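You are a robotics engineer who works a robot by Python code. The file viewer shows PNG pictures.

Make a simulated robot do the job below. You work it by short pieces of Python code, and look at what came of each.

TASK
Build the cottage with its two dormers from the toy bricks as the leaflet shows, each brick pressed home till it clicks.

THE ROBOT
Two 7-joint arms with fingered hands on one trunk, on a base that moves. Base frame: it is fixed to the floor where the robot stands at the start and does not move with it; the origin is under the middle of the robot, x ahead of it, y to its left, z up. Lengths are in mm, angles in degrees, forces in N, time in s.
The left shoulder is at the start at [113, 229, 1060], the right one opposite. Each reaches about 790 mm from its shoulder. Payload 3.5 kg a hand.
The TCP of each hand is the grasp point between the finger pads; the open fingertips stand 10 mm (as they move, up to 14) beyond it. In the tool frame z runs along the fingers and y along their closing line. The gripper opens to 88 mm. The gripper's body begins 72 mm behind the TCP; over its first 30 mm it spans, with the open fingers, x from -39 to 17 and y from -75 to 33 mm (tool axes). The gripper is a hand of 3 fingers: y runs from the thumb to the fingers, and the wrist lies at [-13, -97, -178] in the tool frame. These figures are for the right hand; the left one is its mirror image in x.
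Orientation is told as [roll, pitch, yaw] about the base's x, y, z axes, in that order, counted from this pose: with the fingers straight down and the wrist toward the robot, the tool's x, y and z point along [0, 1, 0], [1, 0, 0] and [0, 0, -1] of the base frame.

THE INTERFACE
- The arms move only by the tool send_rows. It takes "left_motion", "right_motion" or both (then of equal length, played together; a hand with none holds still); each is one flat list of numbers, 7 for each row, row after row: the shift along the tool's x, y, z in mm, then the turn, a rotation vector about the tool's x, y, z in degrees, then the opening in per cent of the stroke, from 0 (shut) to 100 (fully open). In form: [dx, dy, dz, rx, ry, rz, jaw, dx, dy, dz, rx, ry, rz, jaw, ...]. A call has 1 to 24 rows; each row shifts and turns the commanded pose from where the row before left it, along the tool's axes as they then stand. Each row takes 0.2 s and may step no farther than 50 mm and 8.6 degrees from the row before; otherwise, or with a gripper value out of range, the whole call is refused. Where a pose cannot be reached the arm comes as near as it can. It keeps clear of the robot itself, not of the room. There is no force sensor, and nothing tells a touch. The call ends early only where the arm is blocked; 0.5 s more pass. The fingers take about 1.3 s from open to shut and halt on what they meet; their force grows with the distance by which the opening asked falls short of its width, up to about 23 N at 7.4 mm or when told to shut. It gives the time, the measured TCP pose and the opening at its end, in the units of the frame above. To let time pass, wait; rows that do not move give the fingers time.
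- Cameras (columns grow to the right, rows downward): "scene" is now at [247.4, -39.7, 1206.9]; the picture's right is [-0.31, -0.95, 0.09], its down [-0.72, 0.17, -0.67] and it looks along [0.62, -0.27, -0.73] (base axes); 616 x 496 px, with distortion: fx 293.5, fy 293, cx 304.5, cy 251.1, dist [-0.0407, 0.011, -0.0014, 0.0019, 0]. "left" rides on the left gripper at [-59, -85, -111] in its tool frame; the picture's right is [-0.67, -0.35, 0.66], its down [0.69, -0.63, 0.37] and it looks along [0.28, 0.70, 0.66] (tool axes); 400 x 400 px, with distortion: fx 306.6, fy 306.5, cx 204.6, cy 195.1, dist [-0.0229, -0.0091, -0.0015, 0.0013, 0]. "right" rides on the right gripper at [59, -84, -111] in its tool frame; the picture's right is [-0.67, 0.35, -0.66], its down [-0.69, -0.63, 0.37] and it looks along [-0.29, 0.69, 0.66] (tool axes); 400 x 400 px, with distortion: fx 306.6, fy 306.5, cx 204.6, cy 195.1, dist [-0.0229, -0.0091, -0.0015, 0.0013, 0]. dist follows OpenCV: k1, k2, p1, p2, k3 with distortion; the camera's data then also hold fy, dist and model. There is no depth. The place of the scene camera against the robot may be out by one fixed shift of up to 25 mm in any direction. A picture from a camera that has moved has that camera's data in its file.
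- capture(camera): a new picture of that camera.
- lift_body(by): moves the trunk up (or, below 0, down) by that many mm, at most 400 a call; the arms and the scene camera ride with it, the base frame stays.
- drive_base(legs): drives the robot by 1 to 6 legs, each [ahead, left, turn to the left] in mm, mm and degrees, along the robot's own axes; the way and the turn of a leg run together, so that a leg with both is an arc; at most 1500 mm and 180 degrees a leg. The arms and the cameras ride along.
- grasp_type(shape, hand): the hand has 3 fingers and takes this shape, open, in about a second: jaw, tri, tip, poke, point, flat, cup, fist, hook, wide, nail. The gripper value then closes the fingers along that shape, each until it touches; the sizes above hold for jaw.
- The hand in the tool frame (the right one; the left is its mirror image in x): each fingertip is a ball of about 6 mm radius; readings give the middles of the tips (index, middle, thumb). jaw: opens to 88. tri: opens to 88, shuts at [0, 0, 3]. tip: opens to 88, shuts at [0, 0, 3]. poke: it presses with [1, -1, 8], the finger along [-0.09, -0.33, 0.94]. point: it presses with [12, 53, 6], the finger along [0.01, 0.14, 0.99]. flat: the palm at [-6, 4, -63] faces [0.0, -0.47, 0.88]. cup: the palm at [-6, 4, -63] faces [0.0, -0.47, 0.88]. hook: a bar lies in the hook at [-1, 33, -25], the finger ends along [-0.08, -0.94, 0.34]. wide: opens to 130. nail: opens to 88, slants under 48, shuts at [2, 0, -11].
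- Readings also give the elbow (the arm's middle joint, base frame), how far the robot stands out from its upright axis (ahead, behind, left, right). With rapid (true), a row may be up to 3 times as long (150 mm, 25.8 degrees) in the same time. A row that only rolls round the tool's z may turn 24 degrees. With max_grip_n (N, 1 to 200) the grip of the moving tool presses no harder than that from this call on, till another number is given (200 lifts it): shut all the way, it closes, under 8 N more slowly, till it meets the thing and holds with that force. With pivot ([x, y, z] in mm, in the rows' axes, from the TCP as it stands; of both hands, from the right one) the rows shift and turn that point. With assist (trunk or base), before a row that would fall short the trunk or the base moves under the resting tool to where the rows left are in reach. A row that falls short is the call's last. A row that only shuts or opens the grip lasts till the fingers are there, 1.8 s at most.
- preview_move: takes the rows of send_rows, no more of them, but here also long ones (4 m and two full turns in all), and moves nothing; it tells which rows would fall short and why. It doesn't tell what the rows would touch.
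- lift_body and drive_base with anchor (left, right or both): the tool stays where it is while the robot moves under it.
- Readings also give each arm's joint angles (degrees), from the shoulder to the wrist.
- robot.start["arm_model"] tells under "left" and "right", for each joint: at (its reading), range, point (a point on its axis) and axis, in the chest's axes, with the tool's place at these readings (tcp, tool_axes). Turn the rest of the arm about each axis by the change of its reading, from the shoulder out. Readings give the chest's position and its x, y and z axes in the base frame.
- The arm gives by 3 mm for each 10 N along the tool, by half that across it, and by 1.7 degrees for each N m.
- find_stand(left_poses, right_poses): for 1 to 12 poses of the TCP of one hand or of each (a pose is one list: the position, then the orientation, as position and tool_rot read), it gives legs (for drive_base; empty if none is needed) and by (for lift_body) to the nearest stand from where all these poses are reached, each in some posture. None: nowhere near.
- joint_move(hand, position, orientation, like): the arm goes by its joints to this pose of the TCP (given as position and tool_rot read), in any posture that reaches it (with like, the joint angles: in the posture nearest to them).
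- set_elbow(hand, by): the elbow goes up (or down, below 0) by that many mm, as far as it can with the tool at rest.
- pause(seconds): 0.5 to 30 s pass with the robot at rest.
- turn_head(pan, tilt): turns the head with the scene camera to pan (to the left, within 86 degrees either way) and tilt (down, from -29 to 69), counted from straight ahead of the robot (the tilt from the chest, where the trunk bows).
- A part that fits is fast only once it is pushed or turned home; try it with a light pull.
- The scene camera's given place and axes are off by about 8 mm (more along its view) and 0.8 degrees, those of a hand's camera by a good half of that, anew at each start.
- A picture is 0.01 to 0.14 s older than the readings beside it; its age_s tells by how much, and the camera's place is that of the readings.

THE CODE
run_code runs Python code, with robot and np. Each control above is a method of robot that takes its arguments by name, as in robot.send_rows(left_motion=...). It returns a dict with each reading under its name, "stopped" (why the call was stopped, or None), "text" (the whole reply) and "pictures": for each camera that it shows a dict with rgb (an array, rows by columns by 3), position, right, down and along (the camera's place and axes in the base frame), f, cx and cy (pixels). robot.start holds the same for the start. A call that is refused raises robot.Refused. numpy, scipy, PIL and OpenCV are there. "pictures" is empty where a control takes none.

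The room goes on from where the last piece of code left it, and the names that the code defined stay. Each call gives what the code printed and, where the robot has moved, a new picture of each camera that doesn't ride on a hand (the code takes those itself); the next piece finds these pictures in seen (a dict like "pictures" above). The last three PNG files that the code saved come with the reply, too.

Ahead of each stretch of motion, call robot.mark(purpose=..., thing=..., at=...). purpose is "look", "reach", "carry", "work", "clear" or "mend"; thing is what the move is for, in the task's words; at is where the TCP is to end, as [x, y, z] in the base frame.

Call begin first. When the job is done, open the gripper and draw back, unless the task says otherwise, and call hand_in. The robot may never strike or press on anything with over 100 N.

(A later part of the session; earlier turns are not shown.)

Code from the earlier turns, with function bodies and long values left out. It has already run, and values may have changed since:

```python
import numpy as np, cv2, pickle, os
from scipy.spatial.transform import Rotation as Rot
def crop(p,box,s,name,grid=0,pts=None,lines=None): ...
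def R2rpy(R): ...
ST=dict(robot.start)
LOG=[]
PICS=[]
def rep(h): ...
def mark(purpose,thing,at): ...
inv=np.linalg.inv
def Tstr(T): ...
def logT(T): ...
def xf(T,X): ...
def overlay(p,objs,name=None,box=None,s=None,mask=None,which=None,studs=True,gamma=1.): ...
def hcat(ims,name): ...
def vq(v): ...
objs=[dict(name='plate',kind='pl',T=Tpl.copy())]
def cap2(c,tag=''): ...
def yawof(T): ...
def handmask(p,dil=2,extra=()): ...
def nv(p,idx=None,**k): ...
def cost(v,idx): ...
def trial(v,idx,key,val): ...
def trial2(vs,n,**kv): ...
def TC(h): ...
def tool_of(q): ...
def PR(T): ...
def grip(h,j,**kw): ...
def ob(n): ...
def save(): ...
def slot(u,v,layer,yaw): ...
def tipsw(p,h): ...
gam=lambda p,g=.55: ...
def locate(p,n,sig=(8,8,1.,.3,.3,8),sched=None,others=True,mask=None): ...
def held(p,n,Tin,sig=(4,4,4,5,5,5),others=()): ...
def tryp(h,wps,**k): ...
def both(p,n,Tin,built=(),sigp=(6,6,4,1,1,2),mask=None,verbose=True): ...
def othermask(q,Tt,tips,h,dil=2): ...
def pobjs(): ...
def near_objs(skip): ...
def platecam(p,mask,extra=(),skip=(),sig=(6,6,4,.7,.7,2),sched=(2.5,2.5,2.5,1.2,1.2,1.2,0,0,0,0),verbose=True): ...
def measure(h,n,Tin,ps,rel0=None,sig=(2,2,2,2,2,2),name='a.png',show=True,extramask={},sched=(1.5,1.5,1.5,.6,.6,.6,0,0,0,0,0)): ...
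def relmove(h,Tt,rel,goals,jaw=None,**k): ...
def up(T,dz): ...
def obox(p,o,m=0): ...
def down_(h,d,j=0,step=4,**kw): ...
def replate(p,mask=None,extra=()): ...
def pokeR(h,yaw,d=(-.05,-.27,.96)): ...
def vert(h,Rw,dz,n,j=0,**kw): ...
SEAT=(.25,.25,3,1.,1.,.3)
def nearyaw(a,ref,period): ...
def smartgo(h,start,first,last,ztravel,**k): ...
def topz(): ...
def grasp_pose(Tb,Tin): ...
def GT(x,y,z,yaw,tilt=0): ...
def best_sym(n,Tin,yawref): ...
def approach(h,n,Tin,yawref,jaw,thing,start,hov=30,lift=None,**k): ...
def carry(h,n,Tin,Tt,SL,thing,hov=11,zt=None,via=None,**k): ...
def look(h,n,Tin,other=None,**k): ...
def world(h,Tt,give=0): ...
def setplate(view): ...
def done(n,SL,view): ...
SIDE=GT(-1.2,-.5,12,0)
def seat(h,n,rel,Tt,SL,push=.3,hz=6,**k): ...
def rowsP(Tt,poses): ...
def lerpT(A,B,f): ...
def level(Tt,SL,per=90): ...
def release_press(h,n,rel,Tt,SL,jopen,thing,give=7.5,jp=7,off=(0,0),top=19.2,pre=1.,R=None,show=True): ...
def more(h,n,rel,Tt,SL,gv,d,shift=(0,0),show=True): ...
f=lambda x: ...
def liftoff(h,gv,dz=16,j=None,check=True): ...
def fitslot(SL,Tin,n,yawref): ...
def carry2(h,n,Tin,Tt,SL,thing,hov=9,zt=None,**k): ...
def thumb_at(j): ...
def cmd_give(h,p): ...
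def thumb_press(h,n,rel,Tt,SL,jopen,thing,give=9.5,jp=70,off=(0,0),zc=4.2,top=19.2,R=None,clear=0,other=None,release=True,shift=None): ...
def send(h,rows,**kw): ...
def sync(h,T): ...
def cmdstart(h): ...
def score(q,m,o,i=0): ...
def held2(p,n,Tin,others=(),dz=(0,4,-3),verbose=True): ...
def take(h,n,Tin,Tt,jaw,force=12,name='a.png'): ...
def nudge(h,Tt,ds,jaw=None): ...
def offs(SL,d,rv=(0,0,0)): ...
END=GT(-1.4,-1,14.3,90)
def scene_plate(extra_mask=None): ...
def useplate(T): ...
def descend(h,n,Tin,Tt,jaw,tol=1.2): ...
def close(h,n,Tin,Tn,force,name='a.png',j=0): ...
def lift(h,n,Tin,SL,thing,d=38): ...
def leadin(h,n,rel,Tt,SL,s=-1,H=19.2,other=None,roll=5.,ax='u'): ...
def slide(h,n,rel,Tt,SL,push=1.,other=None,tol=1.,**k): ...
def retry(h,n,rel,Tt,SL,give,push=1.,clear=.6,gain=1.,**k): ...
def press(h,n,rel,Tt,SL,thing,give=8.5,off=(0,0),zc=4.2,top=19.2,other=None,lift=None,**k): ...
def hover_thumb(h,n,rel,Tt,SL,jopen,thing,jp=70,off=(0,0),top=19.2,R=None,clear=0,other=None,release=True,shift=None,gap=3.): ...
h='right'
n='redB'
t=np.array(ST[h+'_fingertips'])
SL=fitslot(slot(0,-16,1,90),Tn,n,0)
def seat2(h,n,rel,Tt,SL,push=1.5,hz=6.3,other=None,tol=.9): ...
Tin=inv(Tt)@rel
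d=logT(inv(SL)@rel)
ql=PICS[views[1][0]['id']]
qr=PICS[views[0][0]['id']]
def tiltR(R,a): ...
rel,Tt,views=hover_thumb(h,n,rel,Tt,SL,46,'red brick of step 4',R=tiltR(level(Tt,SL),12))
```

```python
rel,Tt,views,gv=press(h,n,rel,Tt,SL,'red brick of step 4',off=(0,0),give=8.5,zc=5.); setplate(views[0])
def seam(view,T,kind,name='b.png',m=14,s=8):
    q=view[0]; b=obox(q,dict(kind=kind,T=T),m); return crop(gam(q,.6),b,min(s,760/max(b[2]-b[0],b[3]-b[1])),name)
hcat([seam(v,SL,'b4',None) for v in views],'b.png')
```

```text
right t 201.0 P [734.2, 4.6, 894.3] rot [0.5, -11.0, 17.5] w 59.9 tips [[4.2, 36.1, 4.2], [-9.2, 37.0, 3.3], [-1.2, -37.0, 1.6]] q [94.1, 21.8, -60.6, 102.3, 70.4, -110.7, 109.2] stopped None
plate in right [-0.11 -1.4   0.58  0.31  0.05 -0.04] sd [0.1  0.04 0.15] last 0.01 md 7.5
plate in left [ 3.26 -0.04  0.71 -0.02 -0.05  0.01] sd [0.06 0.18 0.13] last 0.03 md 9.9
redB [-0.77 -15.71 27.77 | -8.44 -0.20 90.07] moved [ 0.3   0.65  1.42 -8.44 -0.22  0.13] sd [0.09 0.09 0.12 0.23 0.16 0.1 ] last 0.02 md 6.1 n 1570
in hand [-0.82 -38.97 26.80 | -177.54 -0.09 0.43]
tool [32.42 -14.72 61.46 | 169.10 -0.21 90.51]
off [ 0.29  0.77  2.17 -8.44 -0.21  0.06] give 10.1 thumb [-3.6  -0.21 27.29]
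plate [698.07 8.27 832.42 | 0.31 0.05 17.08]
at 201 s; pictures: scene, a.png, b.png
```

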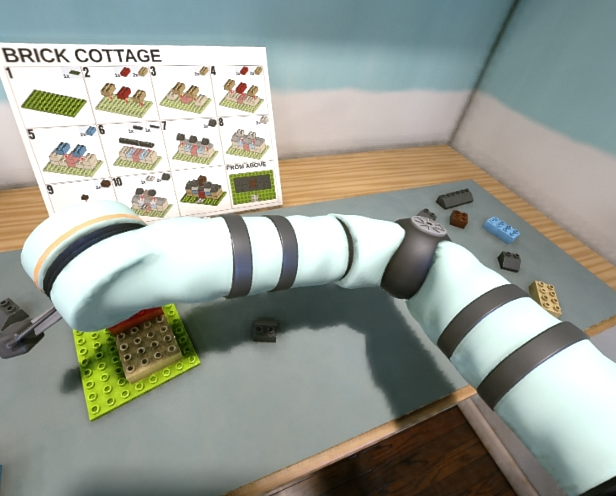

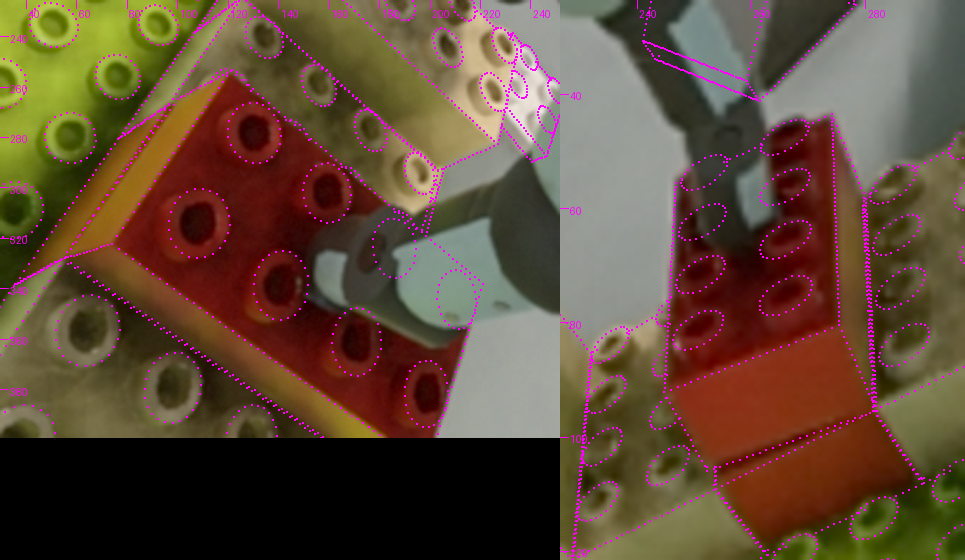

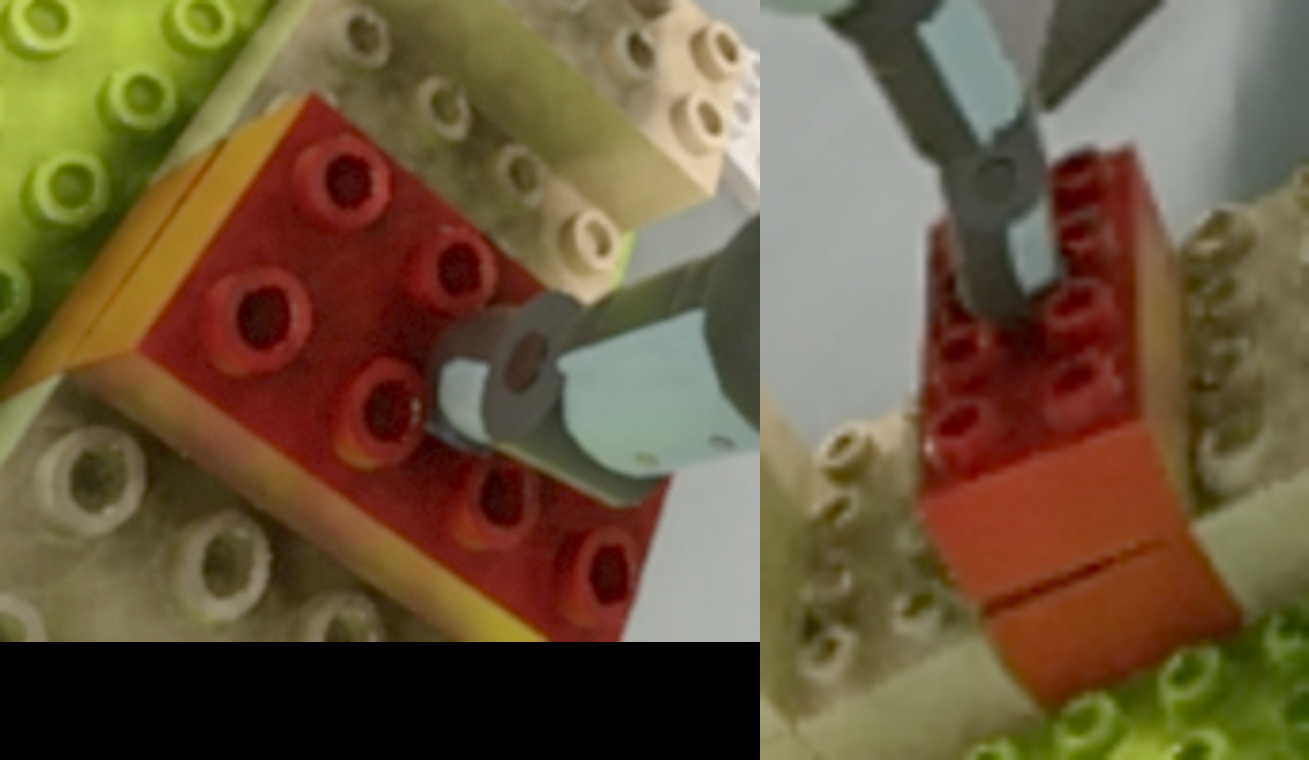

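```python
sync(h,objs[0]['T']@Tt); mark('work','red brick of step 4',xf(objs[0]['T'],[42,-24,60]))
nudge(h,Tt,[(0,0,5),(0,0,6),(0,0,7),(2.5,-3,2),(3.5,-3.8,-.5)])
rel,Tt,views=look(h,n,inv(Tt)@rel,rel0=rel,sig=(1,1,3,5,2,1)); th=xf(Tt,ST[h+'_fingertips'][2])-SL[:3,3]; print('off',logT(inv(SL)@rel),'thumb',th); setplate(views[0])
stud=xf(rel,[-8,-8,23.2])-SL[:3,3]; print('stud',stud)
assert abs(logT(inv(SL)@rel)[3]+8.4)<2 and th[2]>stud[2]+7.5
rel,Tt,views,gv=press(h,n,rel,Tt,SL,'red brick of step 4',off=(stud[0]+2.2,-8),zc=7.0,give=8.); setplate(views[0])
hcat([seam(v,SL,'b4',None) for v in views],'b.png')
```

```text
right t 202.5 P [742.7, -1.8, 904.9] rot [0.3, -11.9, 17.3] w 63.8 tips [[4.2, 36.1, 4.2], [-9.2, 37.0, 3.3], [-0.3, -38.7, 2.9]] q [94.6, 23.1, -59.7, 103.0, 70.4, -110.8, 108.4] stopped None
plate in right [ 0.16  0.36 -0.15  0.32 -0.14  0.18] sd [0.12 0.05 0.18] last 0.01 md 8.1
plate in left [ 3.77  2.23  0.41  0.15 -0.02 -0.01] sd [0.06 0.18 0.13] last 0.02 md 11.5
redB [-0.62 -15.71 28.23 | -9.34 -0.15 90.06] moved [-0.   -0.22  0.44 -0.9   0.05 -0.01] sd [0.09 0.08 0.12 0.22 0.16 0.1 ] last 0.03 md 7.0 n 1858
in hand [7.52 -47.82 34.15 | -177.50 0.11 0.28]
tool [39.22 -23.02 71.47 | 168.16 0.01 90.31]
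off [ 0.29  0.62  2.63 -9.34 -0.16  0.04] thumb [ 1.94 -7.52 35.09]
plate [698.12 8.66 831.70 | 0.32 -0.14 17.25]
stud [ 3.52 -7.77 26.8 ]
right t 204.1 P [746.2, -0.2, 896.0] rot [0.5, -11.2, 17.4] w 57.3 tips [[4.2, 36.1, 4.2], [-9.2, 37.0, 3.3], [-0.6, -32.6, 2.7]] q [93.8, 22.5, -59.8, 101.0, 69.4, -108.9, 106.5] stopped None
plate in right [ 0.51  0.65  0.89  0.37 -0.14  0.02] sd [0.12 0.05 0.17] last 0.03 md 8.6
plate in left [ 4.24  0.66  0.51 -0.05 -0.03 -0.21] sd [0.06 0.18 0.13] last 0.03 md 11.5
redB [0.30 -15.83 25.55 | 0.49 -0.18 90.04] moved [ 0.17 -0.3  -0.84  0.49 -0.18  0.04] sd [0.08 0.1  0.11 0.22 0.15 0.11] last 0.03 md 6.6 n 1812
in hand [6.99 -48.41 29.52 | -168.53 -0.05 0.32]
tool [42.24 -22.67 63.74 | 169.02 -0.17 90.36]
off [ 0.17 -0.3  -0.05  0.49 -0.18  0.04] give 9.2 thumb [10.76 -7.45 29.27]
plate [698.41 9.43 832.74 | 0.37 -0.14 17.28]
at 204 s; pictures: scene, a.png, b.png
```

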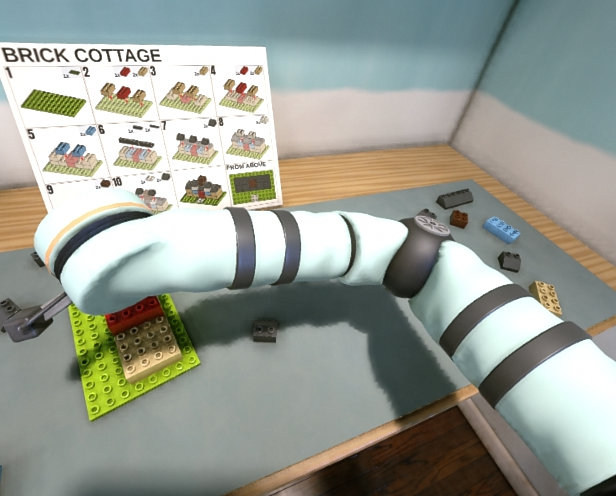

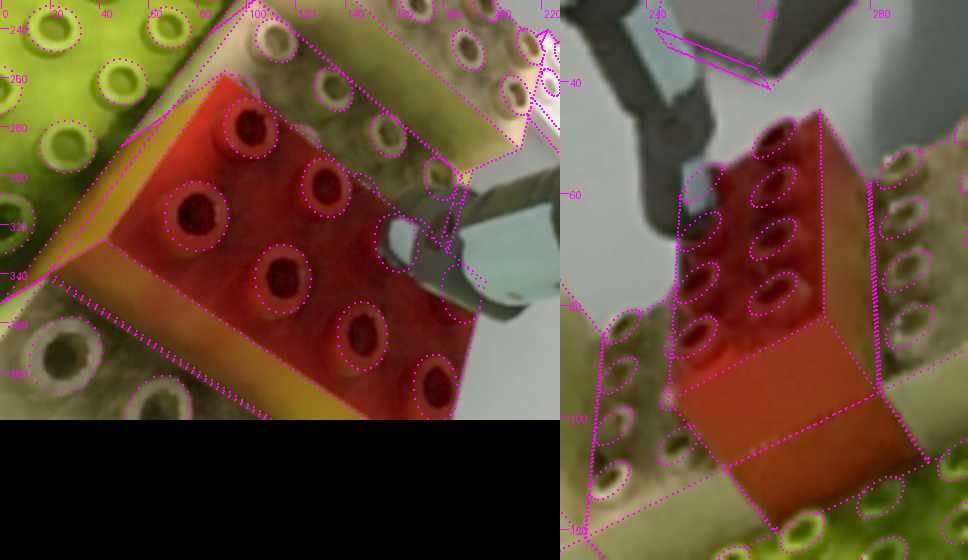

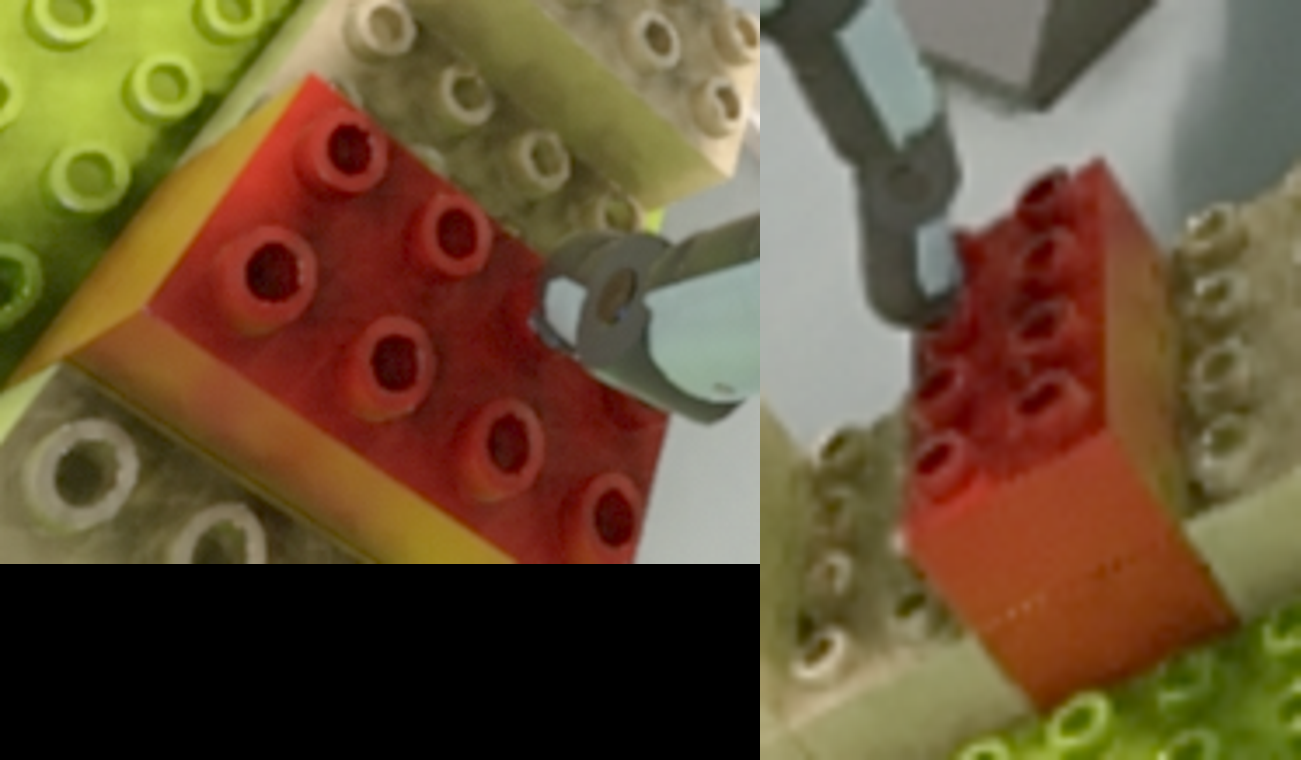

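```python
done('redB',SL,views[0])
h='right'; n='tanF'
sync(h,objs[0]['T']@Tt); st=cmdstart(h); print(st[0],R2rpy(st[1]))
Tt=approach(h,n,SIDE,52,50,'second tan brick of step 4',st,hov=32,lift=58,blend=24)
p,q,T=scene_plate()
pl=cap2('left'); crop(gam(pl,.6),(180,10,390,190),4,'b.png')
```

```text
plate [698.41 9.43 832.74 | 0.37 -0.14 17.28]
aim minus tracked [ 1.04 -0.09 -7.81]
[746.52   0.23 887.77] [  0.17 -10.98  17.61]
grasp [ 585.   -647.03  843.85] [ 0.   -0.   51.92]
19 rows; err [-1.6  -0.87 -7.35]
right t 208.9 P [583.4, -647.9, 868.5] rot [-0.5, -1.0, 51.3] w 44.3 tips [[5.2, 28.0, 4.0], [-8.6, 27.4, 3.0], [0.1, -29.2, 3.1]] q [-7.4, 70.8, 45.6, 91.9, 143.4, -112.4, -22.0] stopped None
tanF [586.79 -649.81 833.15 | 0.27 -0.07 141.96] moved [-1.93  0.59  1.31  0.27 -0.07  0.04] sd [0.19 0.27 0.32 0.23 0.23 0.21] last 0.02 md 7.2 n 6562
in tool [-4.66 0.94 35.10 | -178.84 0.54 -0.63]
plate in scene [ 2.15 -0.32 -0.07 -0.02 -0.03 -0.22] sd [0.18 0.06 0.22] last 0.03 md 10.9
plate (scene) [700.57 9.74 831.78 | -0.02 -0.03 17.06]
at 209 s; pictures: scene, a.png, b.png
```

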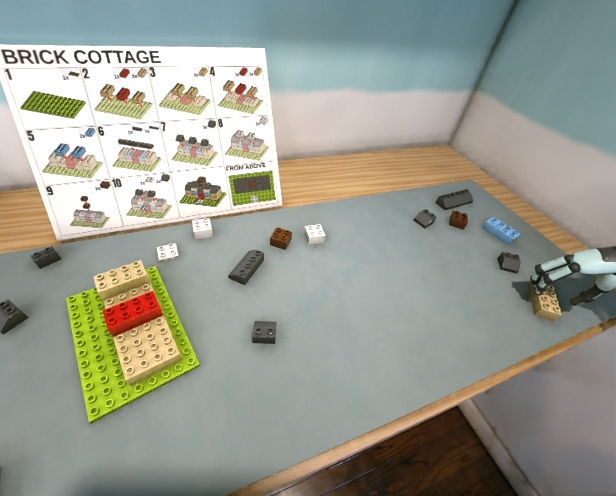

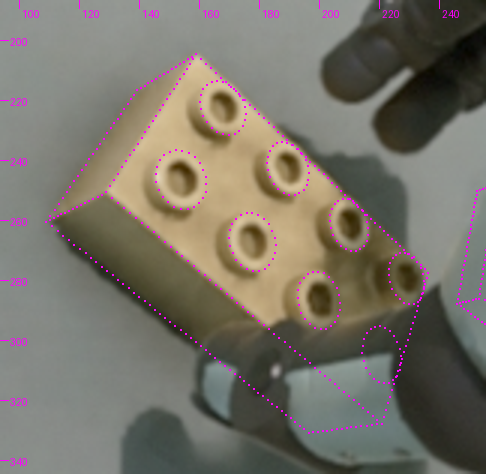

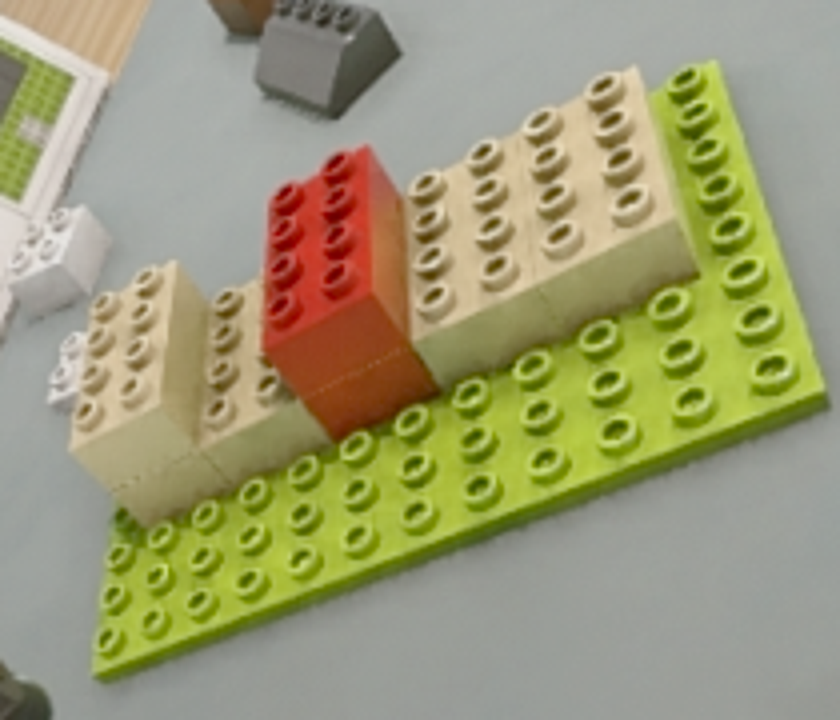

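```python
useplate(T); SIDE=GT(-1.2,-.5,12.5,0)
Tt,Tn=descend(h,n,SIDE,Tt,50)
Tt,Tn=close(h,n,SIDE,Tn,6)
t=np.array(ST[h+'_fingertips']); assert t[:2,1].mean()-t[2,1]<38.5 and Tn[2,3]<17.5
SL=fitslot(slot(-64,-16,1,90),Tn,n,0); print(Tstr(SL))
Tt,Tn=lift(h,n,Tn,SL,'second tan brick of step 4')
```

```text
right t 210.0 P [587.3, -648.3, 845.6] rot [0.1, -0.3, 52.3] w 44.3 tips [[5.2, 28.0, 4.0], [-8.6, 27.4, 3.0], [0.1, -29.2, 3.1]] q [-5.2, 69.4, 41.7, 90.9, 140.8, -111.5, -24.6] stopped None
in hand [-1.34 -2.70 10.53 | -178.40 0.35 0.25] md 7.0 world [585.81 -651.26 833.79 | 1.43 -0.27 142.01]
right t 211.7 P [586.6, -649.3, 846.5] rot [0.0, -0.2, 52.3] w 27.6 tips [[5.4, 18.4, 2.8], [-9.2, 19.6, 3.3], [-0.2, -21.8, 1.9]] q [-5.6, 69.7, 42.2, 90.7, 141.3, -111.9, -24.6] stopped None
in hand [-2.00 -3.68 13.03 | -178.93 0.39 -1.53] md 6.4 world [584.05 -654.32 833.77 | 0.89 -0.34 143.94]
tips apart 40.8
Traceback (most recent call last):
  File "code147", line 4, in <module>
    t=np.array(ST[h+'_fingertips']); assert t[:2,1].mean()-t[2,1]<38.5 and Tn[2,3]<17.5
                                            ^^^^^^^^^^^^^^^^^^^^^^^^^^^^^^^^^^^^^^^^^^^
AssertionError
at 212 s; pictures: scene, a.png
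```

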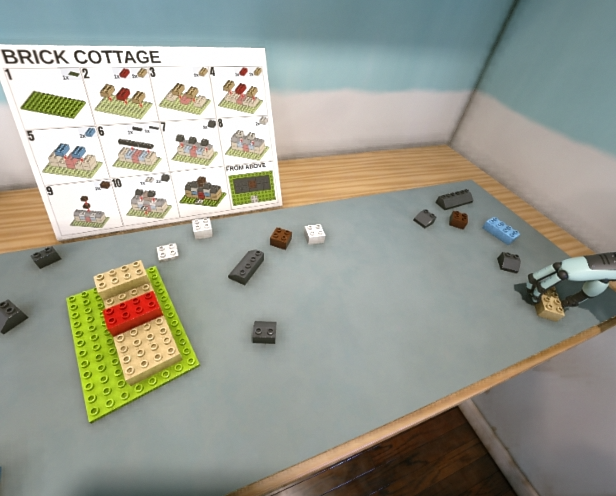

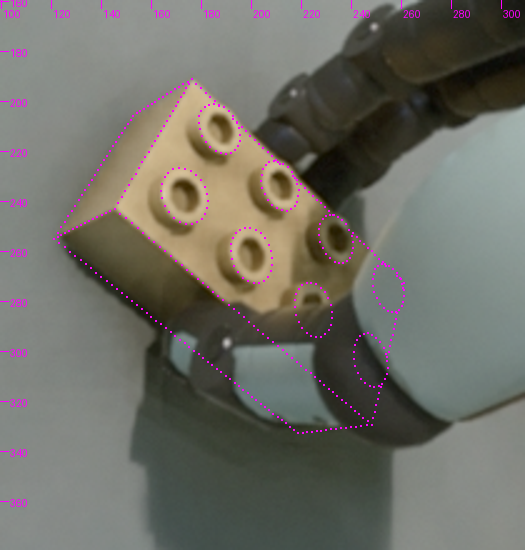

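```python
send(h,[[0,0,0,0,0,0,0]],max_grip_n=8); rep(h)
p=cap2(h,'grip'); q,o,Tn=held2(p,n,Tn,dz=(0,3,-2)); t=np.array(ST[h+'_fingertips']); print('tips apart %.1f'%(t[:2,1].mean()-t[2,1])); overlay(q,o,'a.png',box=(100,160,310,380),s=2.5,gamma=.7)
```

```text
right t 212.1 P [586.6, -649.3, 846.4] rot [0.0, -0.3, 52.3] w 27.0 tips [[5.4, 18.4, 2.8], [-9.2, 19.6, 3.3], [-0.2, -21.8, 1.9]] q [-5.6, 69.7, 42.2, 90.7, 141.3, -111.9, -24.6] stopped None
in hand [-2.11 -3.79 12.99 | -178.90 0.17 -1.21] md 6.2 world [584.07 -654.57 833.81 | 0.92 -0.12 143.62]
tips apart 40.8
at 212 s; pictures: scene, a.png
```

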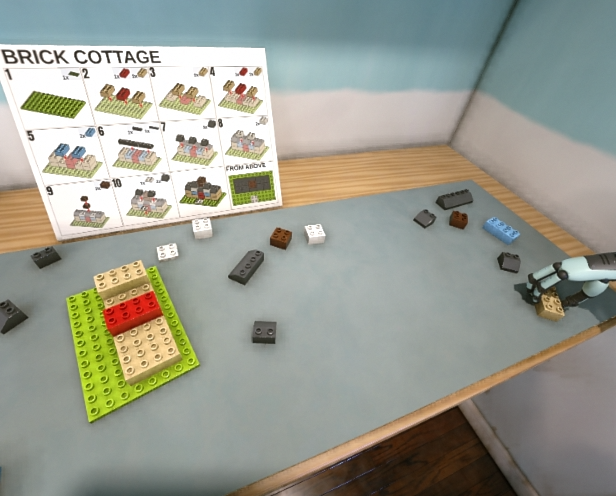

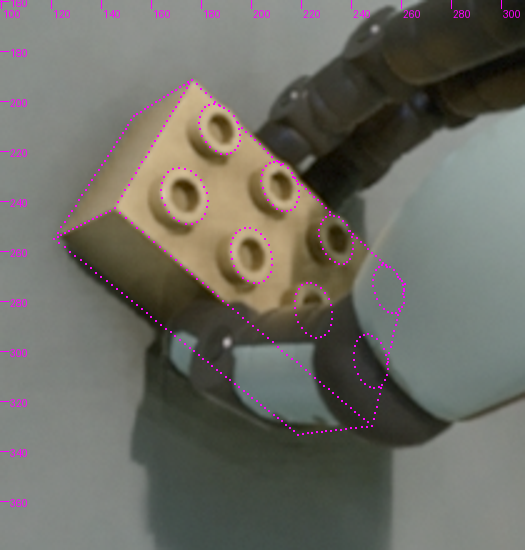

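```python
SL=fitslot(slot(-64,-16,1,90),Tn,n,0); print(Tstr(SL))
Tt,Tn=lift(h,n,Tn,SL,'second tan brick of step 4')
```

```text
[-64.00 -16.00 25.60 | 0.00 0.00 90.00]
right t 213.5 P [586.0, -647.7, 882.8] rot [0.0, -0.2, 52.3] w 26.0 tips [[5.4, 18.4, 2.8], [-9.2, 19.6, 3.3], [0.7, -21.9, 3.5]] q [-6.8, 73.5, 45.4, 90.6, 145.8, -114.2, -20.8] stopped None
in hand [-2.82 -2.09 14.17 | 179.66 -0.51 -1.35] md 5.4 world [585.67 -651.19 869.01 | -0.49 0.58 143.72]
tips apart 40.9
at 213 s; pictures: scene, b.png
```

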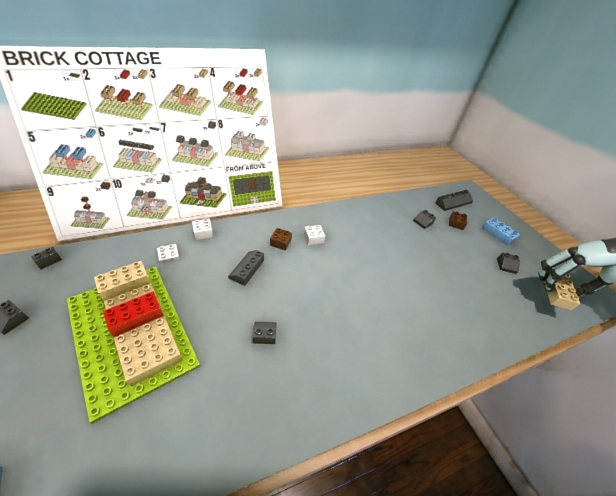

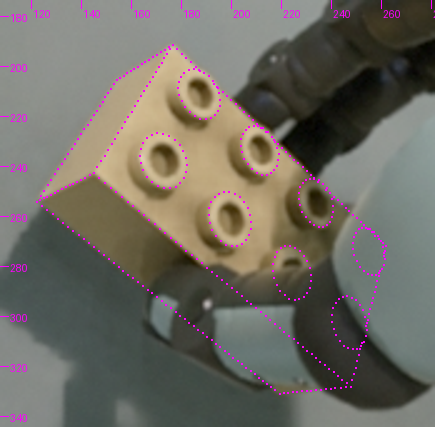

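```python
Tin=Tn
carry2(h,n,Tin,Tt,SL,'second tan brick of step 4',hov=13,v=42)
rel,Tt,views=look(h,n,Tin,sig=(3,3,3,3,3,3)); print('off',logT(inv(SL)@rel)); setplate(views[0])
```

```text
goal [645.44 -21.14 871.63] [ 0.51  0.35 15.72]
19 rows; err [ 2.16 -1.76  3.87]
right t 218.7 P [647.6, -22.9, 888.5] rot [0.1, 0.4, 15.6] w 27.0 tips [[5.4, 18.4, 2.8], [-9.2, 19.6, 3.3], [-0.8, -20.7, 2.0]] q [95.0, 23.0, -60.6, 115.1, 95.1, -130.4, 131.6] stopped None
plate in right [-1.44 -0.77  1.38  0.25 -0.15  0.02] sd [0.07 0.04 0.08] last 0.03 md 7.4
plate in left [ 0.32  0.08  0.6   0.15 -0.04 -0.04] sd [0.08 0.19 0.12] last 0.04 md 9.6
tanF [-61.45 -17.67 40.83 | 1.53 -0.47 91.03] moved [-0.06  0.35  0.71  1.45 -1.09  1.08] sd [0.08 0.13 0.1  0.31 0.17 0.17] last 0.01 md 7.2 n 1996
in hand [-2.91 -2.43 13.46 | -178.89 0.58 -2.43]
tool [-58.86 -14.79 54.26 | -179.58 0.13 88.60]
off [-1.67 -2.55 15.23  1.54 -0.46  1.03]
plate [699.42 8.58 833.22 | 0.25 -0.15 17.08]
at 219 s; pictures: scene, a.png
```

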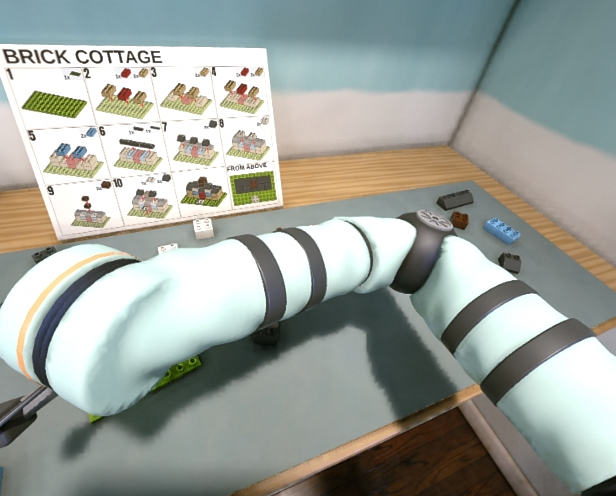

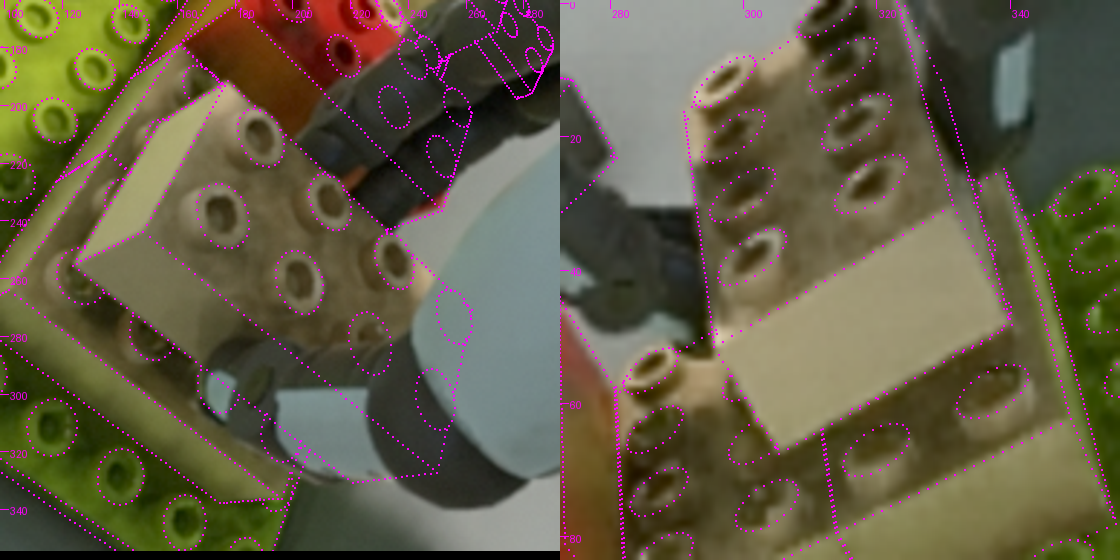

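```python
rel,Tt,views=seat2(h,n,rel,Tt,SL,hz=7); setplate(views[0]); hcat([seam(v,SL,'b4',None) for v in views],'b.png')
```

```text
right t 219.8 P [645.6, -20.6, 876.1] rot [0.1, -1.3, 14.7] w 27.1 tips [[5.4, 18.4, 2.8], [-9.2, 19.6, 3.3], [-0.8, -20.7, 2.0]] q [94.3, 22.5, -62.8, 116.4, 92.4, -130.8, 134.3] stopped None
plate in right [ 0.22  0.7   0.28  0.22 -0.11 -0.09] sd [0.07 0.04 0.07] last 0.02 md 7.7
plate in left [ 1.75  0.84  0.54  0.13 -0.03 -0.1 ] sd [0.09 0.2  0.13] last 0.00 md 9.1
tanF [-64.15 -16.13 29.64 | -0.21 0.44 88.92] moved [-0.22 -0.02 -0.09 -0.19  0.81 -1.23] sd [0.09 0.14 0.11 0.34 0.19 0.18] last 0.02 md 8.3 n 2037
in hand [-3.13 -2.40 13.55 | -179.07 -0.26 -1.21]
tool [-61.90 -13.05 43.22 | 178.85 0.16 87.72]
off [-0.13  0.15  4.04 -0.21  0.44 -1.08]
right t 220.6 P [645.5, -22.4, 876.3] rot [0.0, -1.3, 15.3] w 27.1 tips [[5.4, 18.4, 2.8], [-9.2, 19.6, 3.3], [-0.8, -20.7, 2.0]] q [93.8, 22.5, -62.6, 116.2, 91.7, -130.3, 133.0] stopped None
plate in right [ 0.13  1.27  1.19  0.23 -0.12 -0.04] sd [0.07 0.04 0.07] last 0.02 md 7.6
plate in left [ 2.25  0.69  0.57  0.09 -0.02 -0.16] sd [0.09 0.19 0.13] last 0.03 md 10.1
tanF [-63.69 -16.15 29.02 | -0.20 -0.07 89.95] moved [-0.13 -0.32  0.42 -0.2  -0.07 -0.04] sd [0.09 0.14 0.11 0.35 0.19 0.19] last 0.02 md 9.1 n 1973
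in hand [-3.17 -2.41 13.27 | -179.08 0.29 -1.60]
tool [-61.44 -13.00 42.33 | 178.88 0.18 88.34]
off [-0.15 -0.31  3.42 -0.2  -0.07 -0.05]
plate [699.18 9.83 833.04 | 0.23 -0.12 17.04]
at 221 s; pictures: scene, a.png, b.png
```

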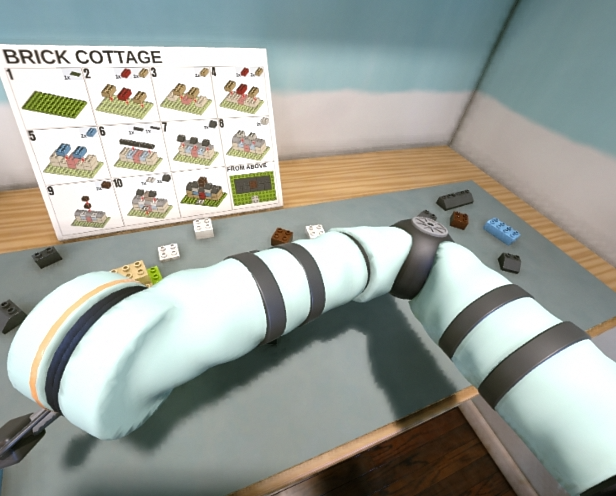

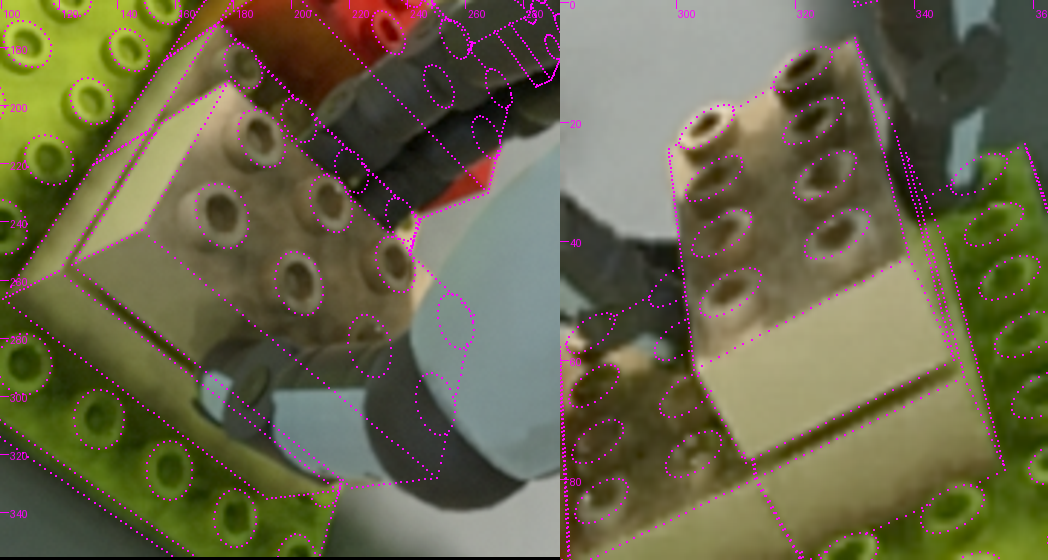

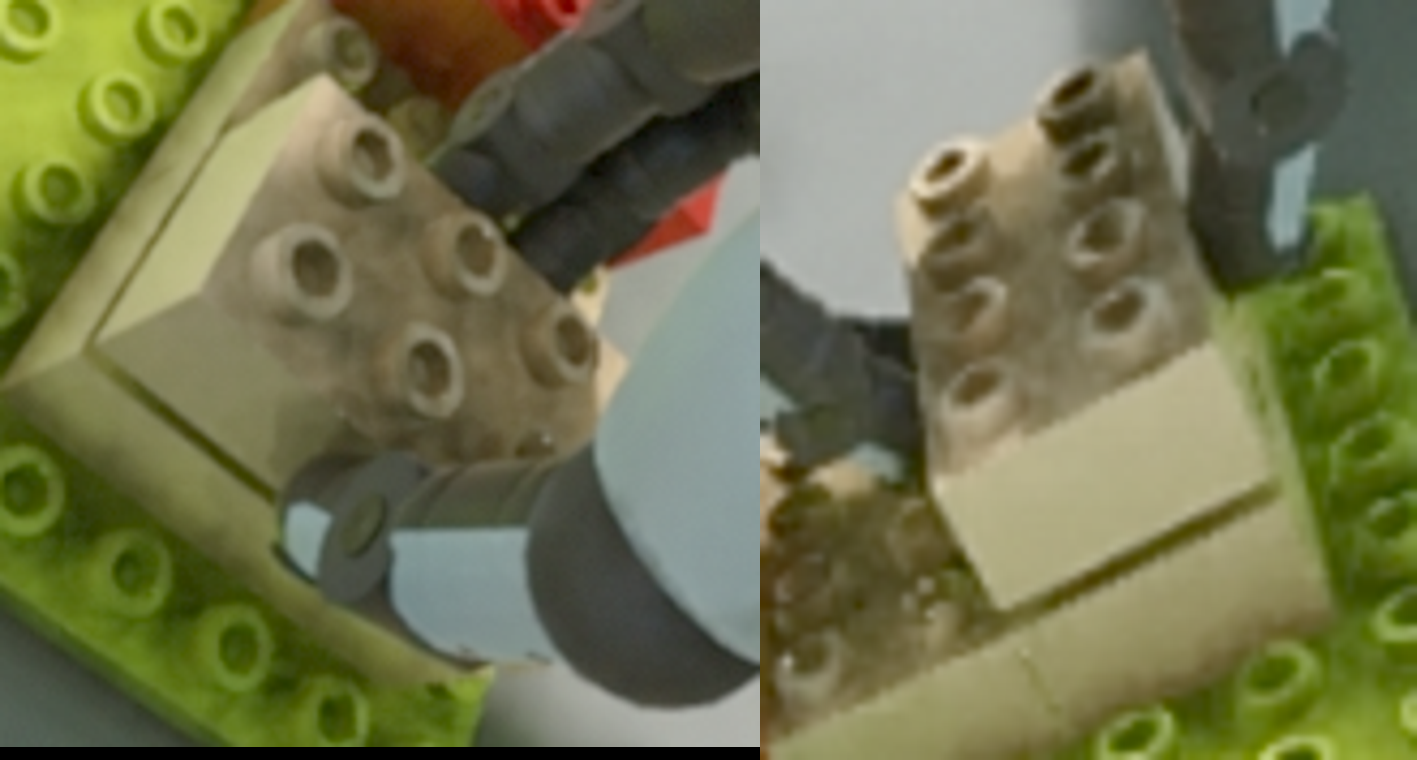

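```python
def press(h,n,rel,Tt,SL,thing,give=8.5,off=(0,0),zc=4.2,top=19.2,other=None,ff=(0,0),**k):
    """off, ff in plate axes. thumb hovers: line up, then press; ff is added as the load rises"""
    th=xf(Tt,ST[h+'_fingertips'][2]); C=SL[:3,3]+[off[0],off[1],top+zc]; d=C-th; mark('work',thing,xf(objs[0]['T'],Tt[:3,3]+d))
    tot=-d[2]+give; kk=int(np.ceil(tot/4.2)); zs=tot*np.sin(np.pi/2*np.arange(1,kk+1)/kk)**1.5; lift=max(rel[2,3]-SL[2,3],0)
    fs=np.clip((zs+d[2]+lift)/(give+lift)*1.5,0,1)
    ds=[(d[0],d[1],0)] if np.hypot(*d[:2])>2.5 else []; i0=len(ds); ds+=[(ff[0]*f,ff[1]*f,-x) for x,f in zip(np.diff(np.r_[0,zs]),np.diff(np.r_[0,fs]))]
    if not i0: ds[0]=(d[0]+ds[0][0],d[1]+ds[0][1],ds[0][2])
    nudge(h,Tt,ds); z0=Tt[2,3]-tot
    rel,Tt,views=look(h,n,inv(Tt)@rel,other=other,rel0=up(SL,.8),sig=SEAT,**k); gv=Tt[2,3]-z0
    print('off',logT(inv(SL)@rel),'give %.1f'%gv,'thumb',xf(Tt,ST[h+'_fingertips'][2])-SL[:3,3]); setplate(views[0]); hcat([seam(v,SL,ob(n)['kind'],None) for v in views],'b.png'); return rel,Tt,views,gv
sync(h,objs[0]['T']@Tt)
rel,Tt,views=hover_thumb(h,n,rel,Tt,SL,48,'second tan brick of step 4',R=tiltR(level(Tt,SL),12)); setplate(views[0])
d=logT(inv(SL)@rel); assert np.abs(d[:2]).max()<1.2 and np.abs(d[3:]).max()<2
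rel,Tt,views,gv=press(h,n,rel,Tt,SL,'second tan brick of step 4',off=(.8,0),give=11,zc=5.5,ff=(3,0))
```

```text
right t 223.4 P [680.7, -13.2, 901.9] rot [0.3, -12.0, 16.9] w 60.9 tips [[4.9, 36.0, 3.8], [-8.7, 36.7, 3.2], [0.1, -36.7, 1.8]] q [92.8, 22.8, -60.1, 116.2, 78.8, -127.5, 125.2] stopped None
plate in right [-0.54 -0.39 -0.31  0.22 -0.12 -0.04] sd [0.09 0.04 0.09] last 0.01 md 7.8
plate in left [ 2.16 -0.52  0.53  0.19 -0.07 -0.06] sd [0.09 0.21 0.14] last 0.02 md 10.1
tanF [-63.78 -16.09 28.81 | -0.05 -0.12 90.01] moved [ 0.05  0.1  -0.21  0.15 -0.05  0.06] sd [0.06 0.07 0.09 0.17 0.14 0.1 ] last 0.02 md 7.8 n 2161
in hand [-0.28 -45.50 31.90 | -168.13 0.02 0.03]
tool [-25.85 -15.85 69.42 | 168.08 -0.09 90.03]
off [-0.09 -0.22  3.21 -0.05 -0.12  0.01] thumb [ 2.62  0.24 34.48]
plate [698.77 9.31 831.54 | 0.22 -0.12 17.00]
right t 224.9 P [678.0, -14.9, 892.3] rot [0.7, -10.5, 16.9] w 61.9 tips [[4.9, 36.0, 3.8], [-8.7, 36.7, 3.2], [-0.1, -37.3, 4.1]] q [91.4, 22.6, -60.2, 115.3, 78.1, -125.7, 123.7] stopped None
plate in right [ 0.82 -1.43  1.    0.09 -0.09  0.01] sd [0.07 0.04 0.08] last 0.03 md 7.4
plate in left [ 3.08  0.35 -0.47  0.27 -0.22 -0.09] sd [0.09 0.2  0.14] last 0.02 md 10.2
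tanF [-63.93 -16.07 25.37 | 0.35 -0.35 89.95] moved [-0.07 -0.07 -1.03  0.35 -0.35 -0.05] sd [0.07 0.09 0.1  0.21 0.14 0.1 ] last 0.02 md 7.1 n 1873
in hand [-0.48 -41.84 27.30 | -169.34 -0.23 0.06]
tool [-27.65 -15.90 59.71 | 169.70 -0.57 90.05]
off [-0.07 -0.07 -0.23  0.35 -0.35 -0.05] give 11.1 thumb [ 0.39  0.08 23.41]
plate [699.96 8.17 832.85 | 0.09 -0.09 17.01]
at 225 s; pictures: scene, a.png, b.png
```

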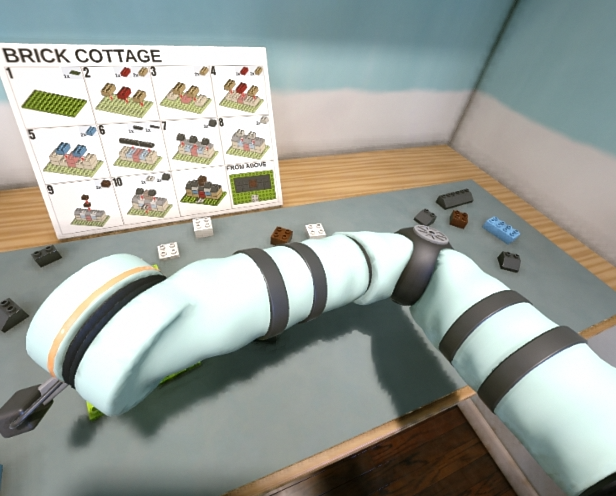

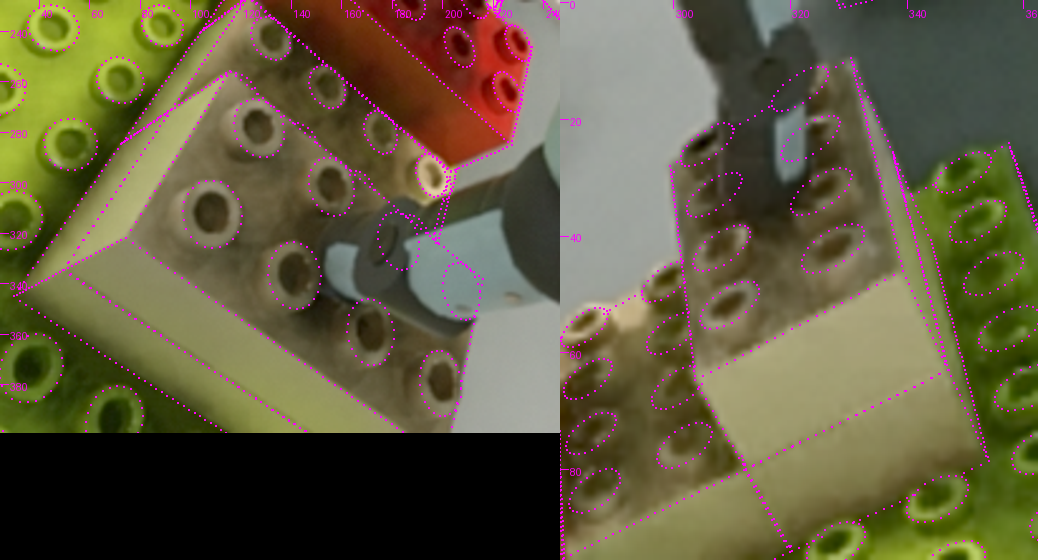

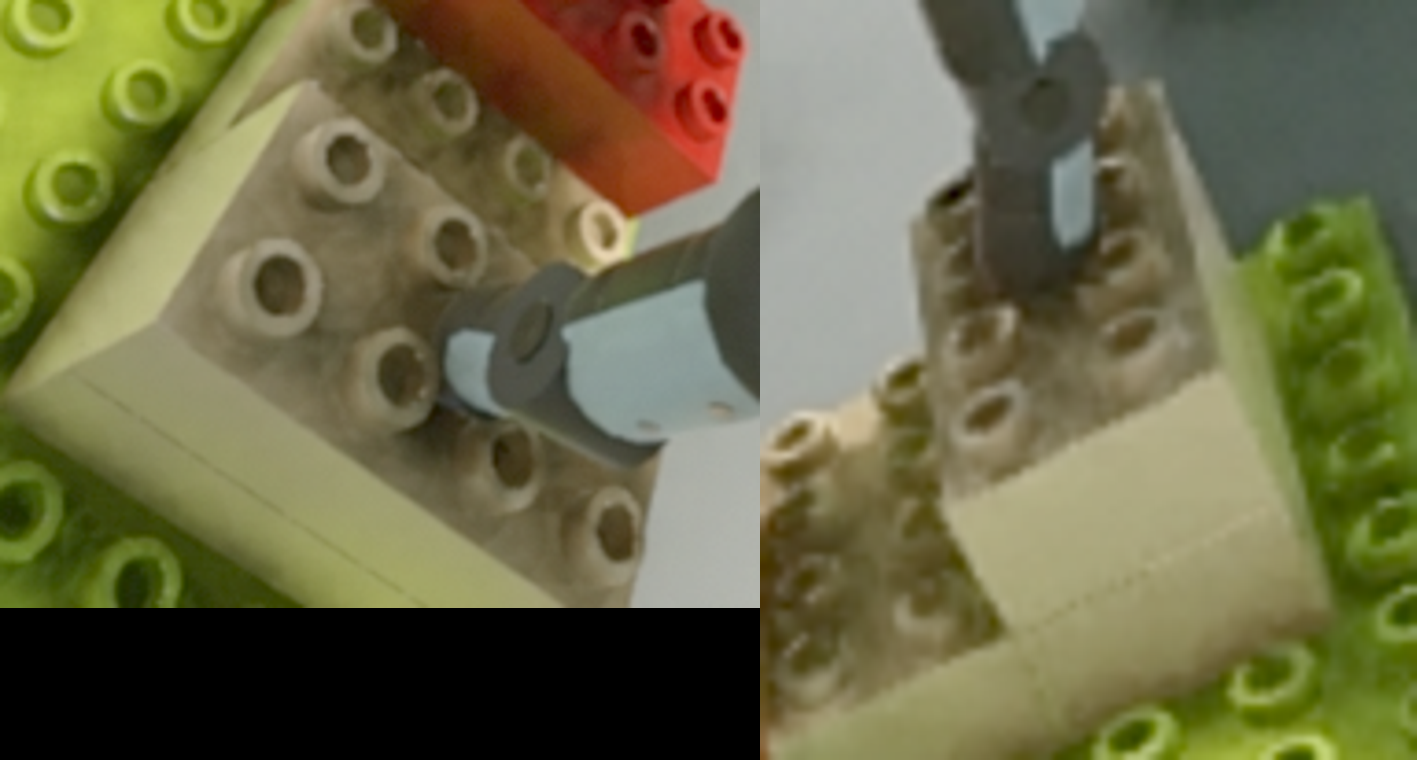

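```python
done('tanF',SL,views[0])
h='right'; n='blueR'
sync(h,objs[0]['T']@Tt); st=cmdstart(h); print(st[0],R2rpy(st[1]))
Tt=approach(h,n,END,17,86,'blue brick of step 5',st,hov=34,lift=62,blend=24)
p,q,T=scene_plate()
pl=cap2('left'); crop(gam(pl,.6),(180,0,390,180),4,'b.png')
```

```text
plate [699.96 8.17 832.85 | 0.09 -0.09 17.01]
aim minus tracked [ 0.72  1.08 -8.35]
[678.89 -14.04 883.21] [  0.58 -10.3   16.96]
grasp [ 757.71 -709.34  846.15] [-0.    0.   17.42]
19 rows; err [-1.51 -0.86 -3.05]
right t 229.7 P [756.2, -710.2, 877.1] rot [-0.5, -1.8, 17.4] w 75.9 tips [[4.5, 44.0, 3.1], [-10.3, 42.8, 3.1], [0.0, -43.8, 3.5]] q [39.8, 69.8, 19.6, 61.1, 106.7, -101.3, -7.5] stopped None
blueR [757.72 -711.16 832.75 | -0.11 -0.24 17.39] moved [ 0.46 -0.34  0.9  -0.11 -0.25 -0.03] sd [0.22 0.16 0.27 0.21 0.19 0.14] last 0.03 md 5.4 n 8082
in tool [-1.34 0.56 43.94 | -179.75 -1.53 89.91]
plate in scene [ 1.44  1.16  0.09 -0.03  0.01 -0.05] sd [0.16 0.06 0.21] last 0.02 md 10.3
plate (scene) [701.00 9.70 831.94 | -0.03 0.01 16.97]
at 230 s; pictures: scene, a.png, b.png
```

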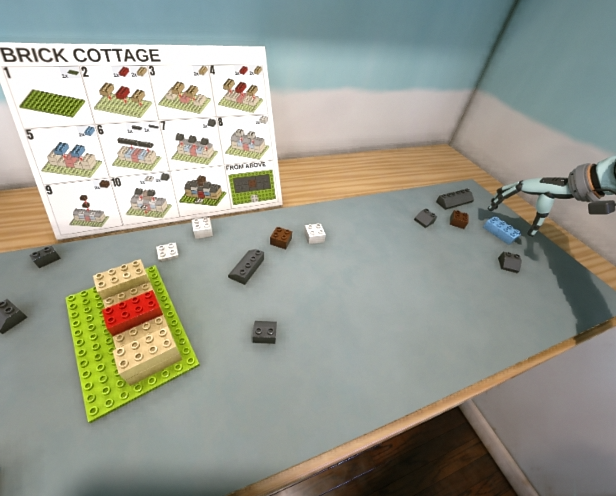

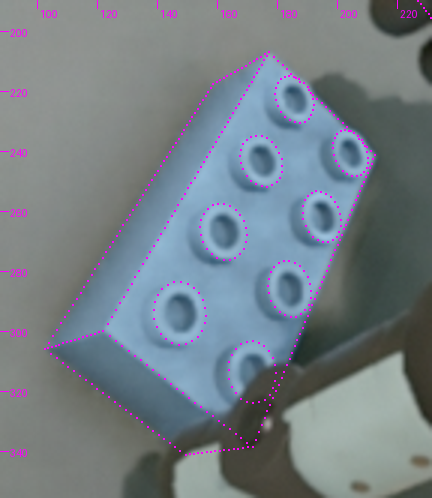

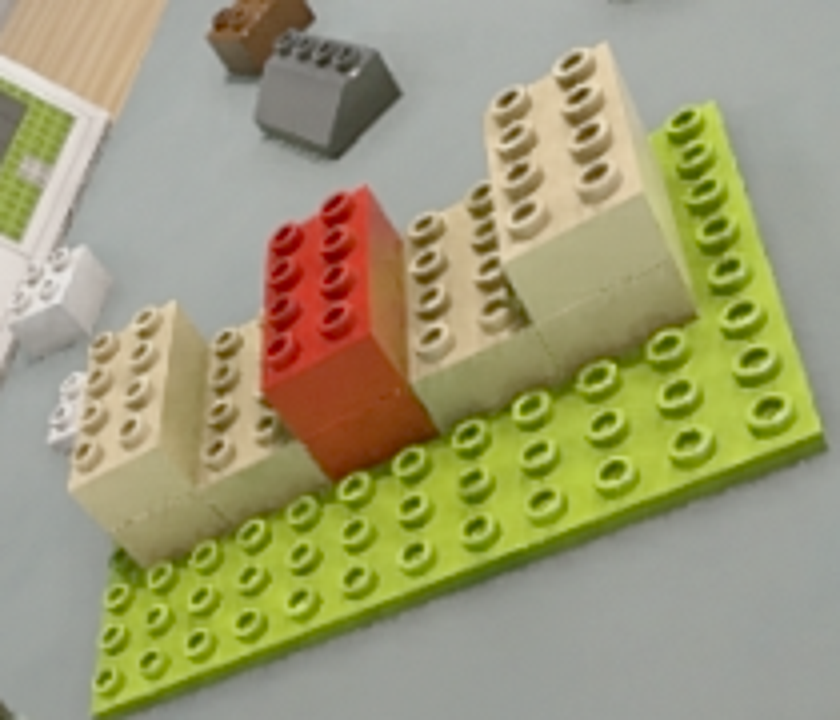

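```python
useplate(T); END=GT(-1.4,-1,14.0,90)
Tt,Tn=descend(h,n,END,Tt,86)
Tt,Tn=close(h,n,END,Tn,9,j=40)
```

```text
right t 230.7 P [761.1, -710.1, 848.3] rot [0.4, 0.1, 17.2] w 75.9 tips [[4.5, 44.0, 3.1], [-10.3, 42.8, 3.1], [0.0, -43.8, 3.5]] q [40.2, 67.7, 17.8, 58.9, 104.6, -99.9, -9.5] stopped None
in hand [-3.01 -0.06 15.57 | 179.51 1.16 89.65] md 6.2 world [759.52 -711.88 831.83 | -0.14 -1.01 17.65]
right t 232.1 P [760.8, -708.7, 846.5] rot [0.4, 0.1, 17.2] w 60.2 tips [[5.9, 34.8, 4.3], [-9.4, 35.0, 2.4], [-0.1, -36.9, 2.8]] q [40.6, 67.6, 17.6, 58.4, 104.3, -99.7, -9.9] stopped None
in hand [-1.59 -0.71 12.99 | 179.51 0.36 89.33] md 6.3 world [759.15 -711.74 833.09 | -0.11 -0.35 17.95]
tips apart 71.8
at 232 s; pictures: scene, a.png
```

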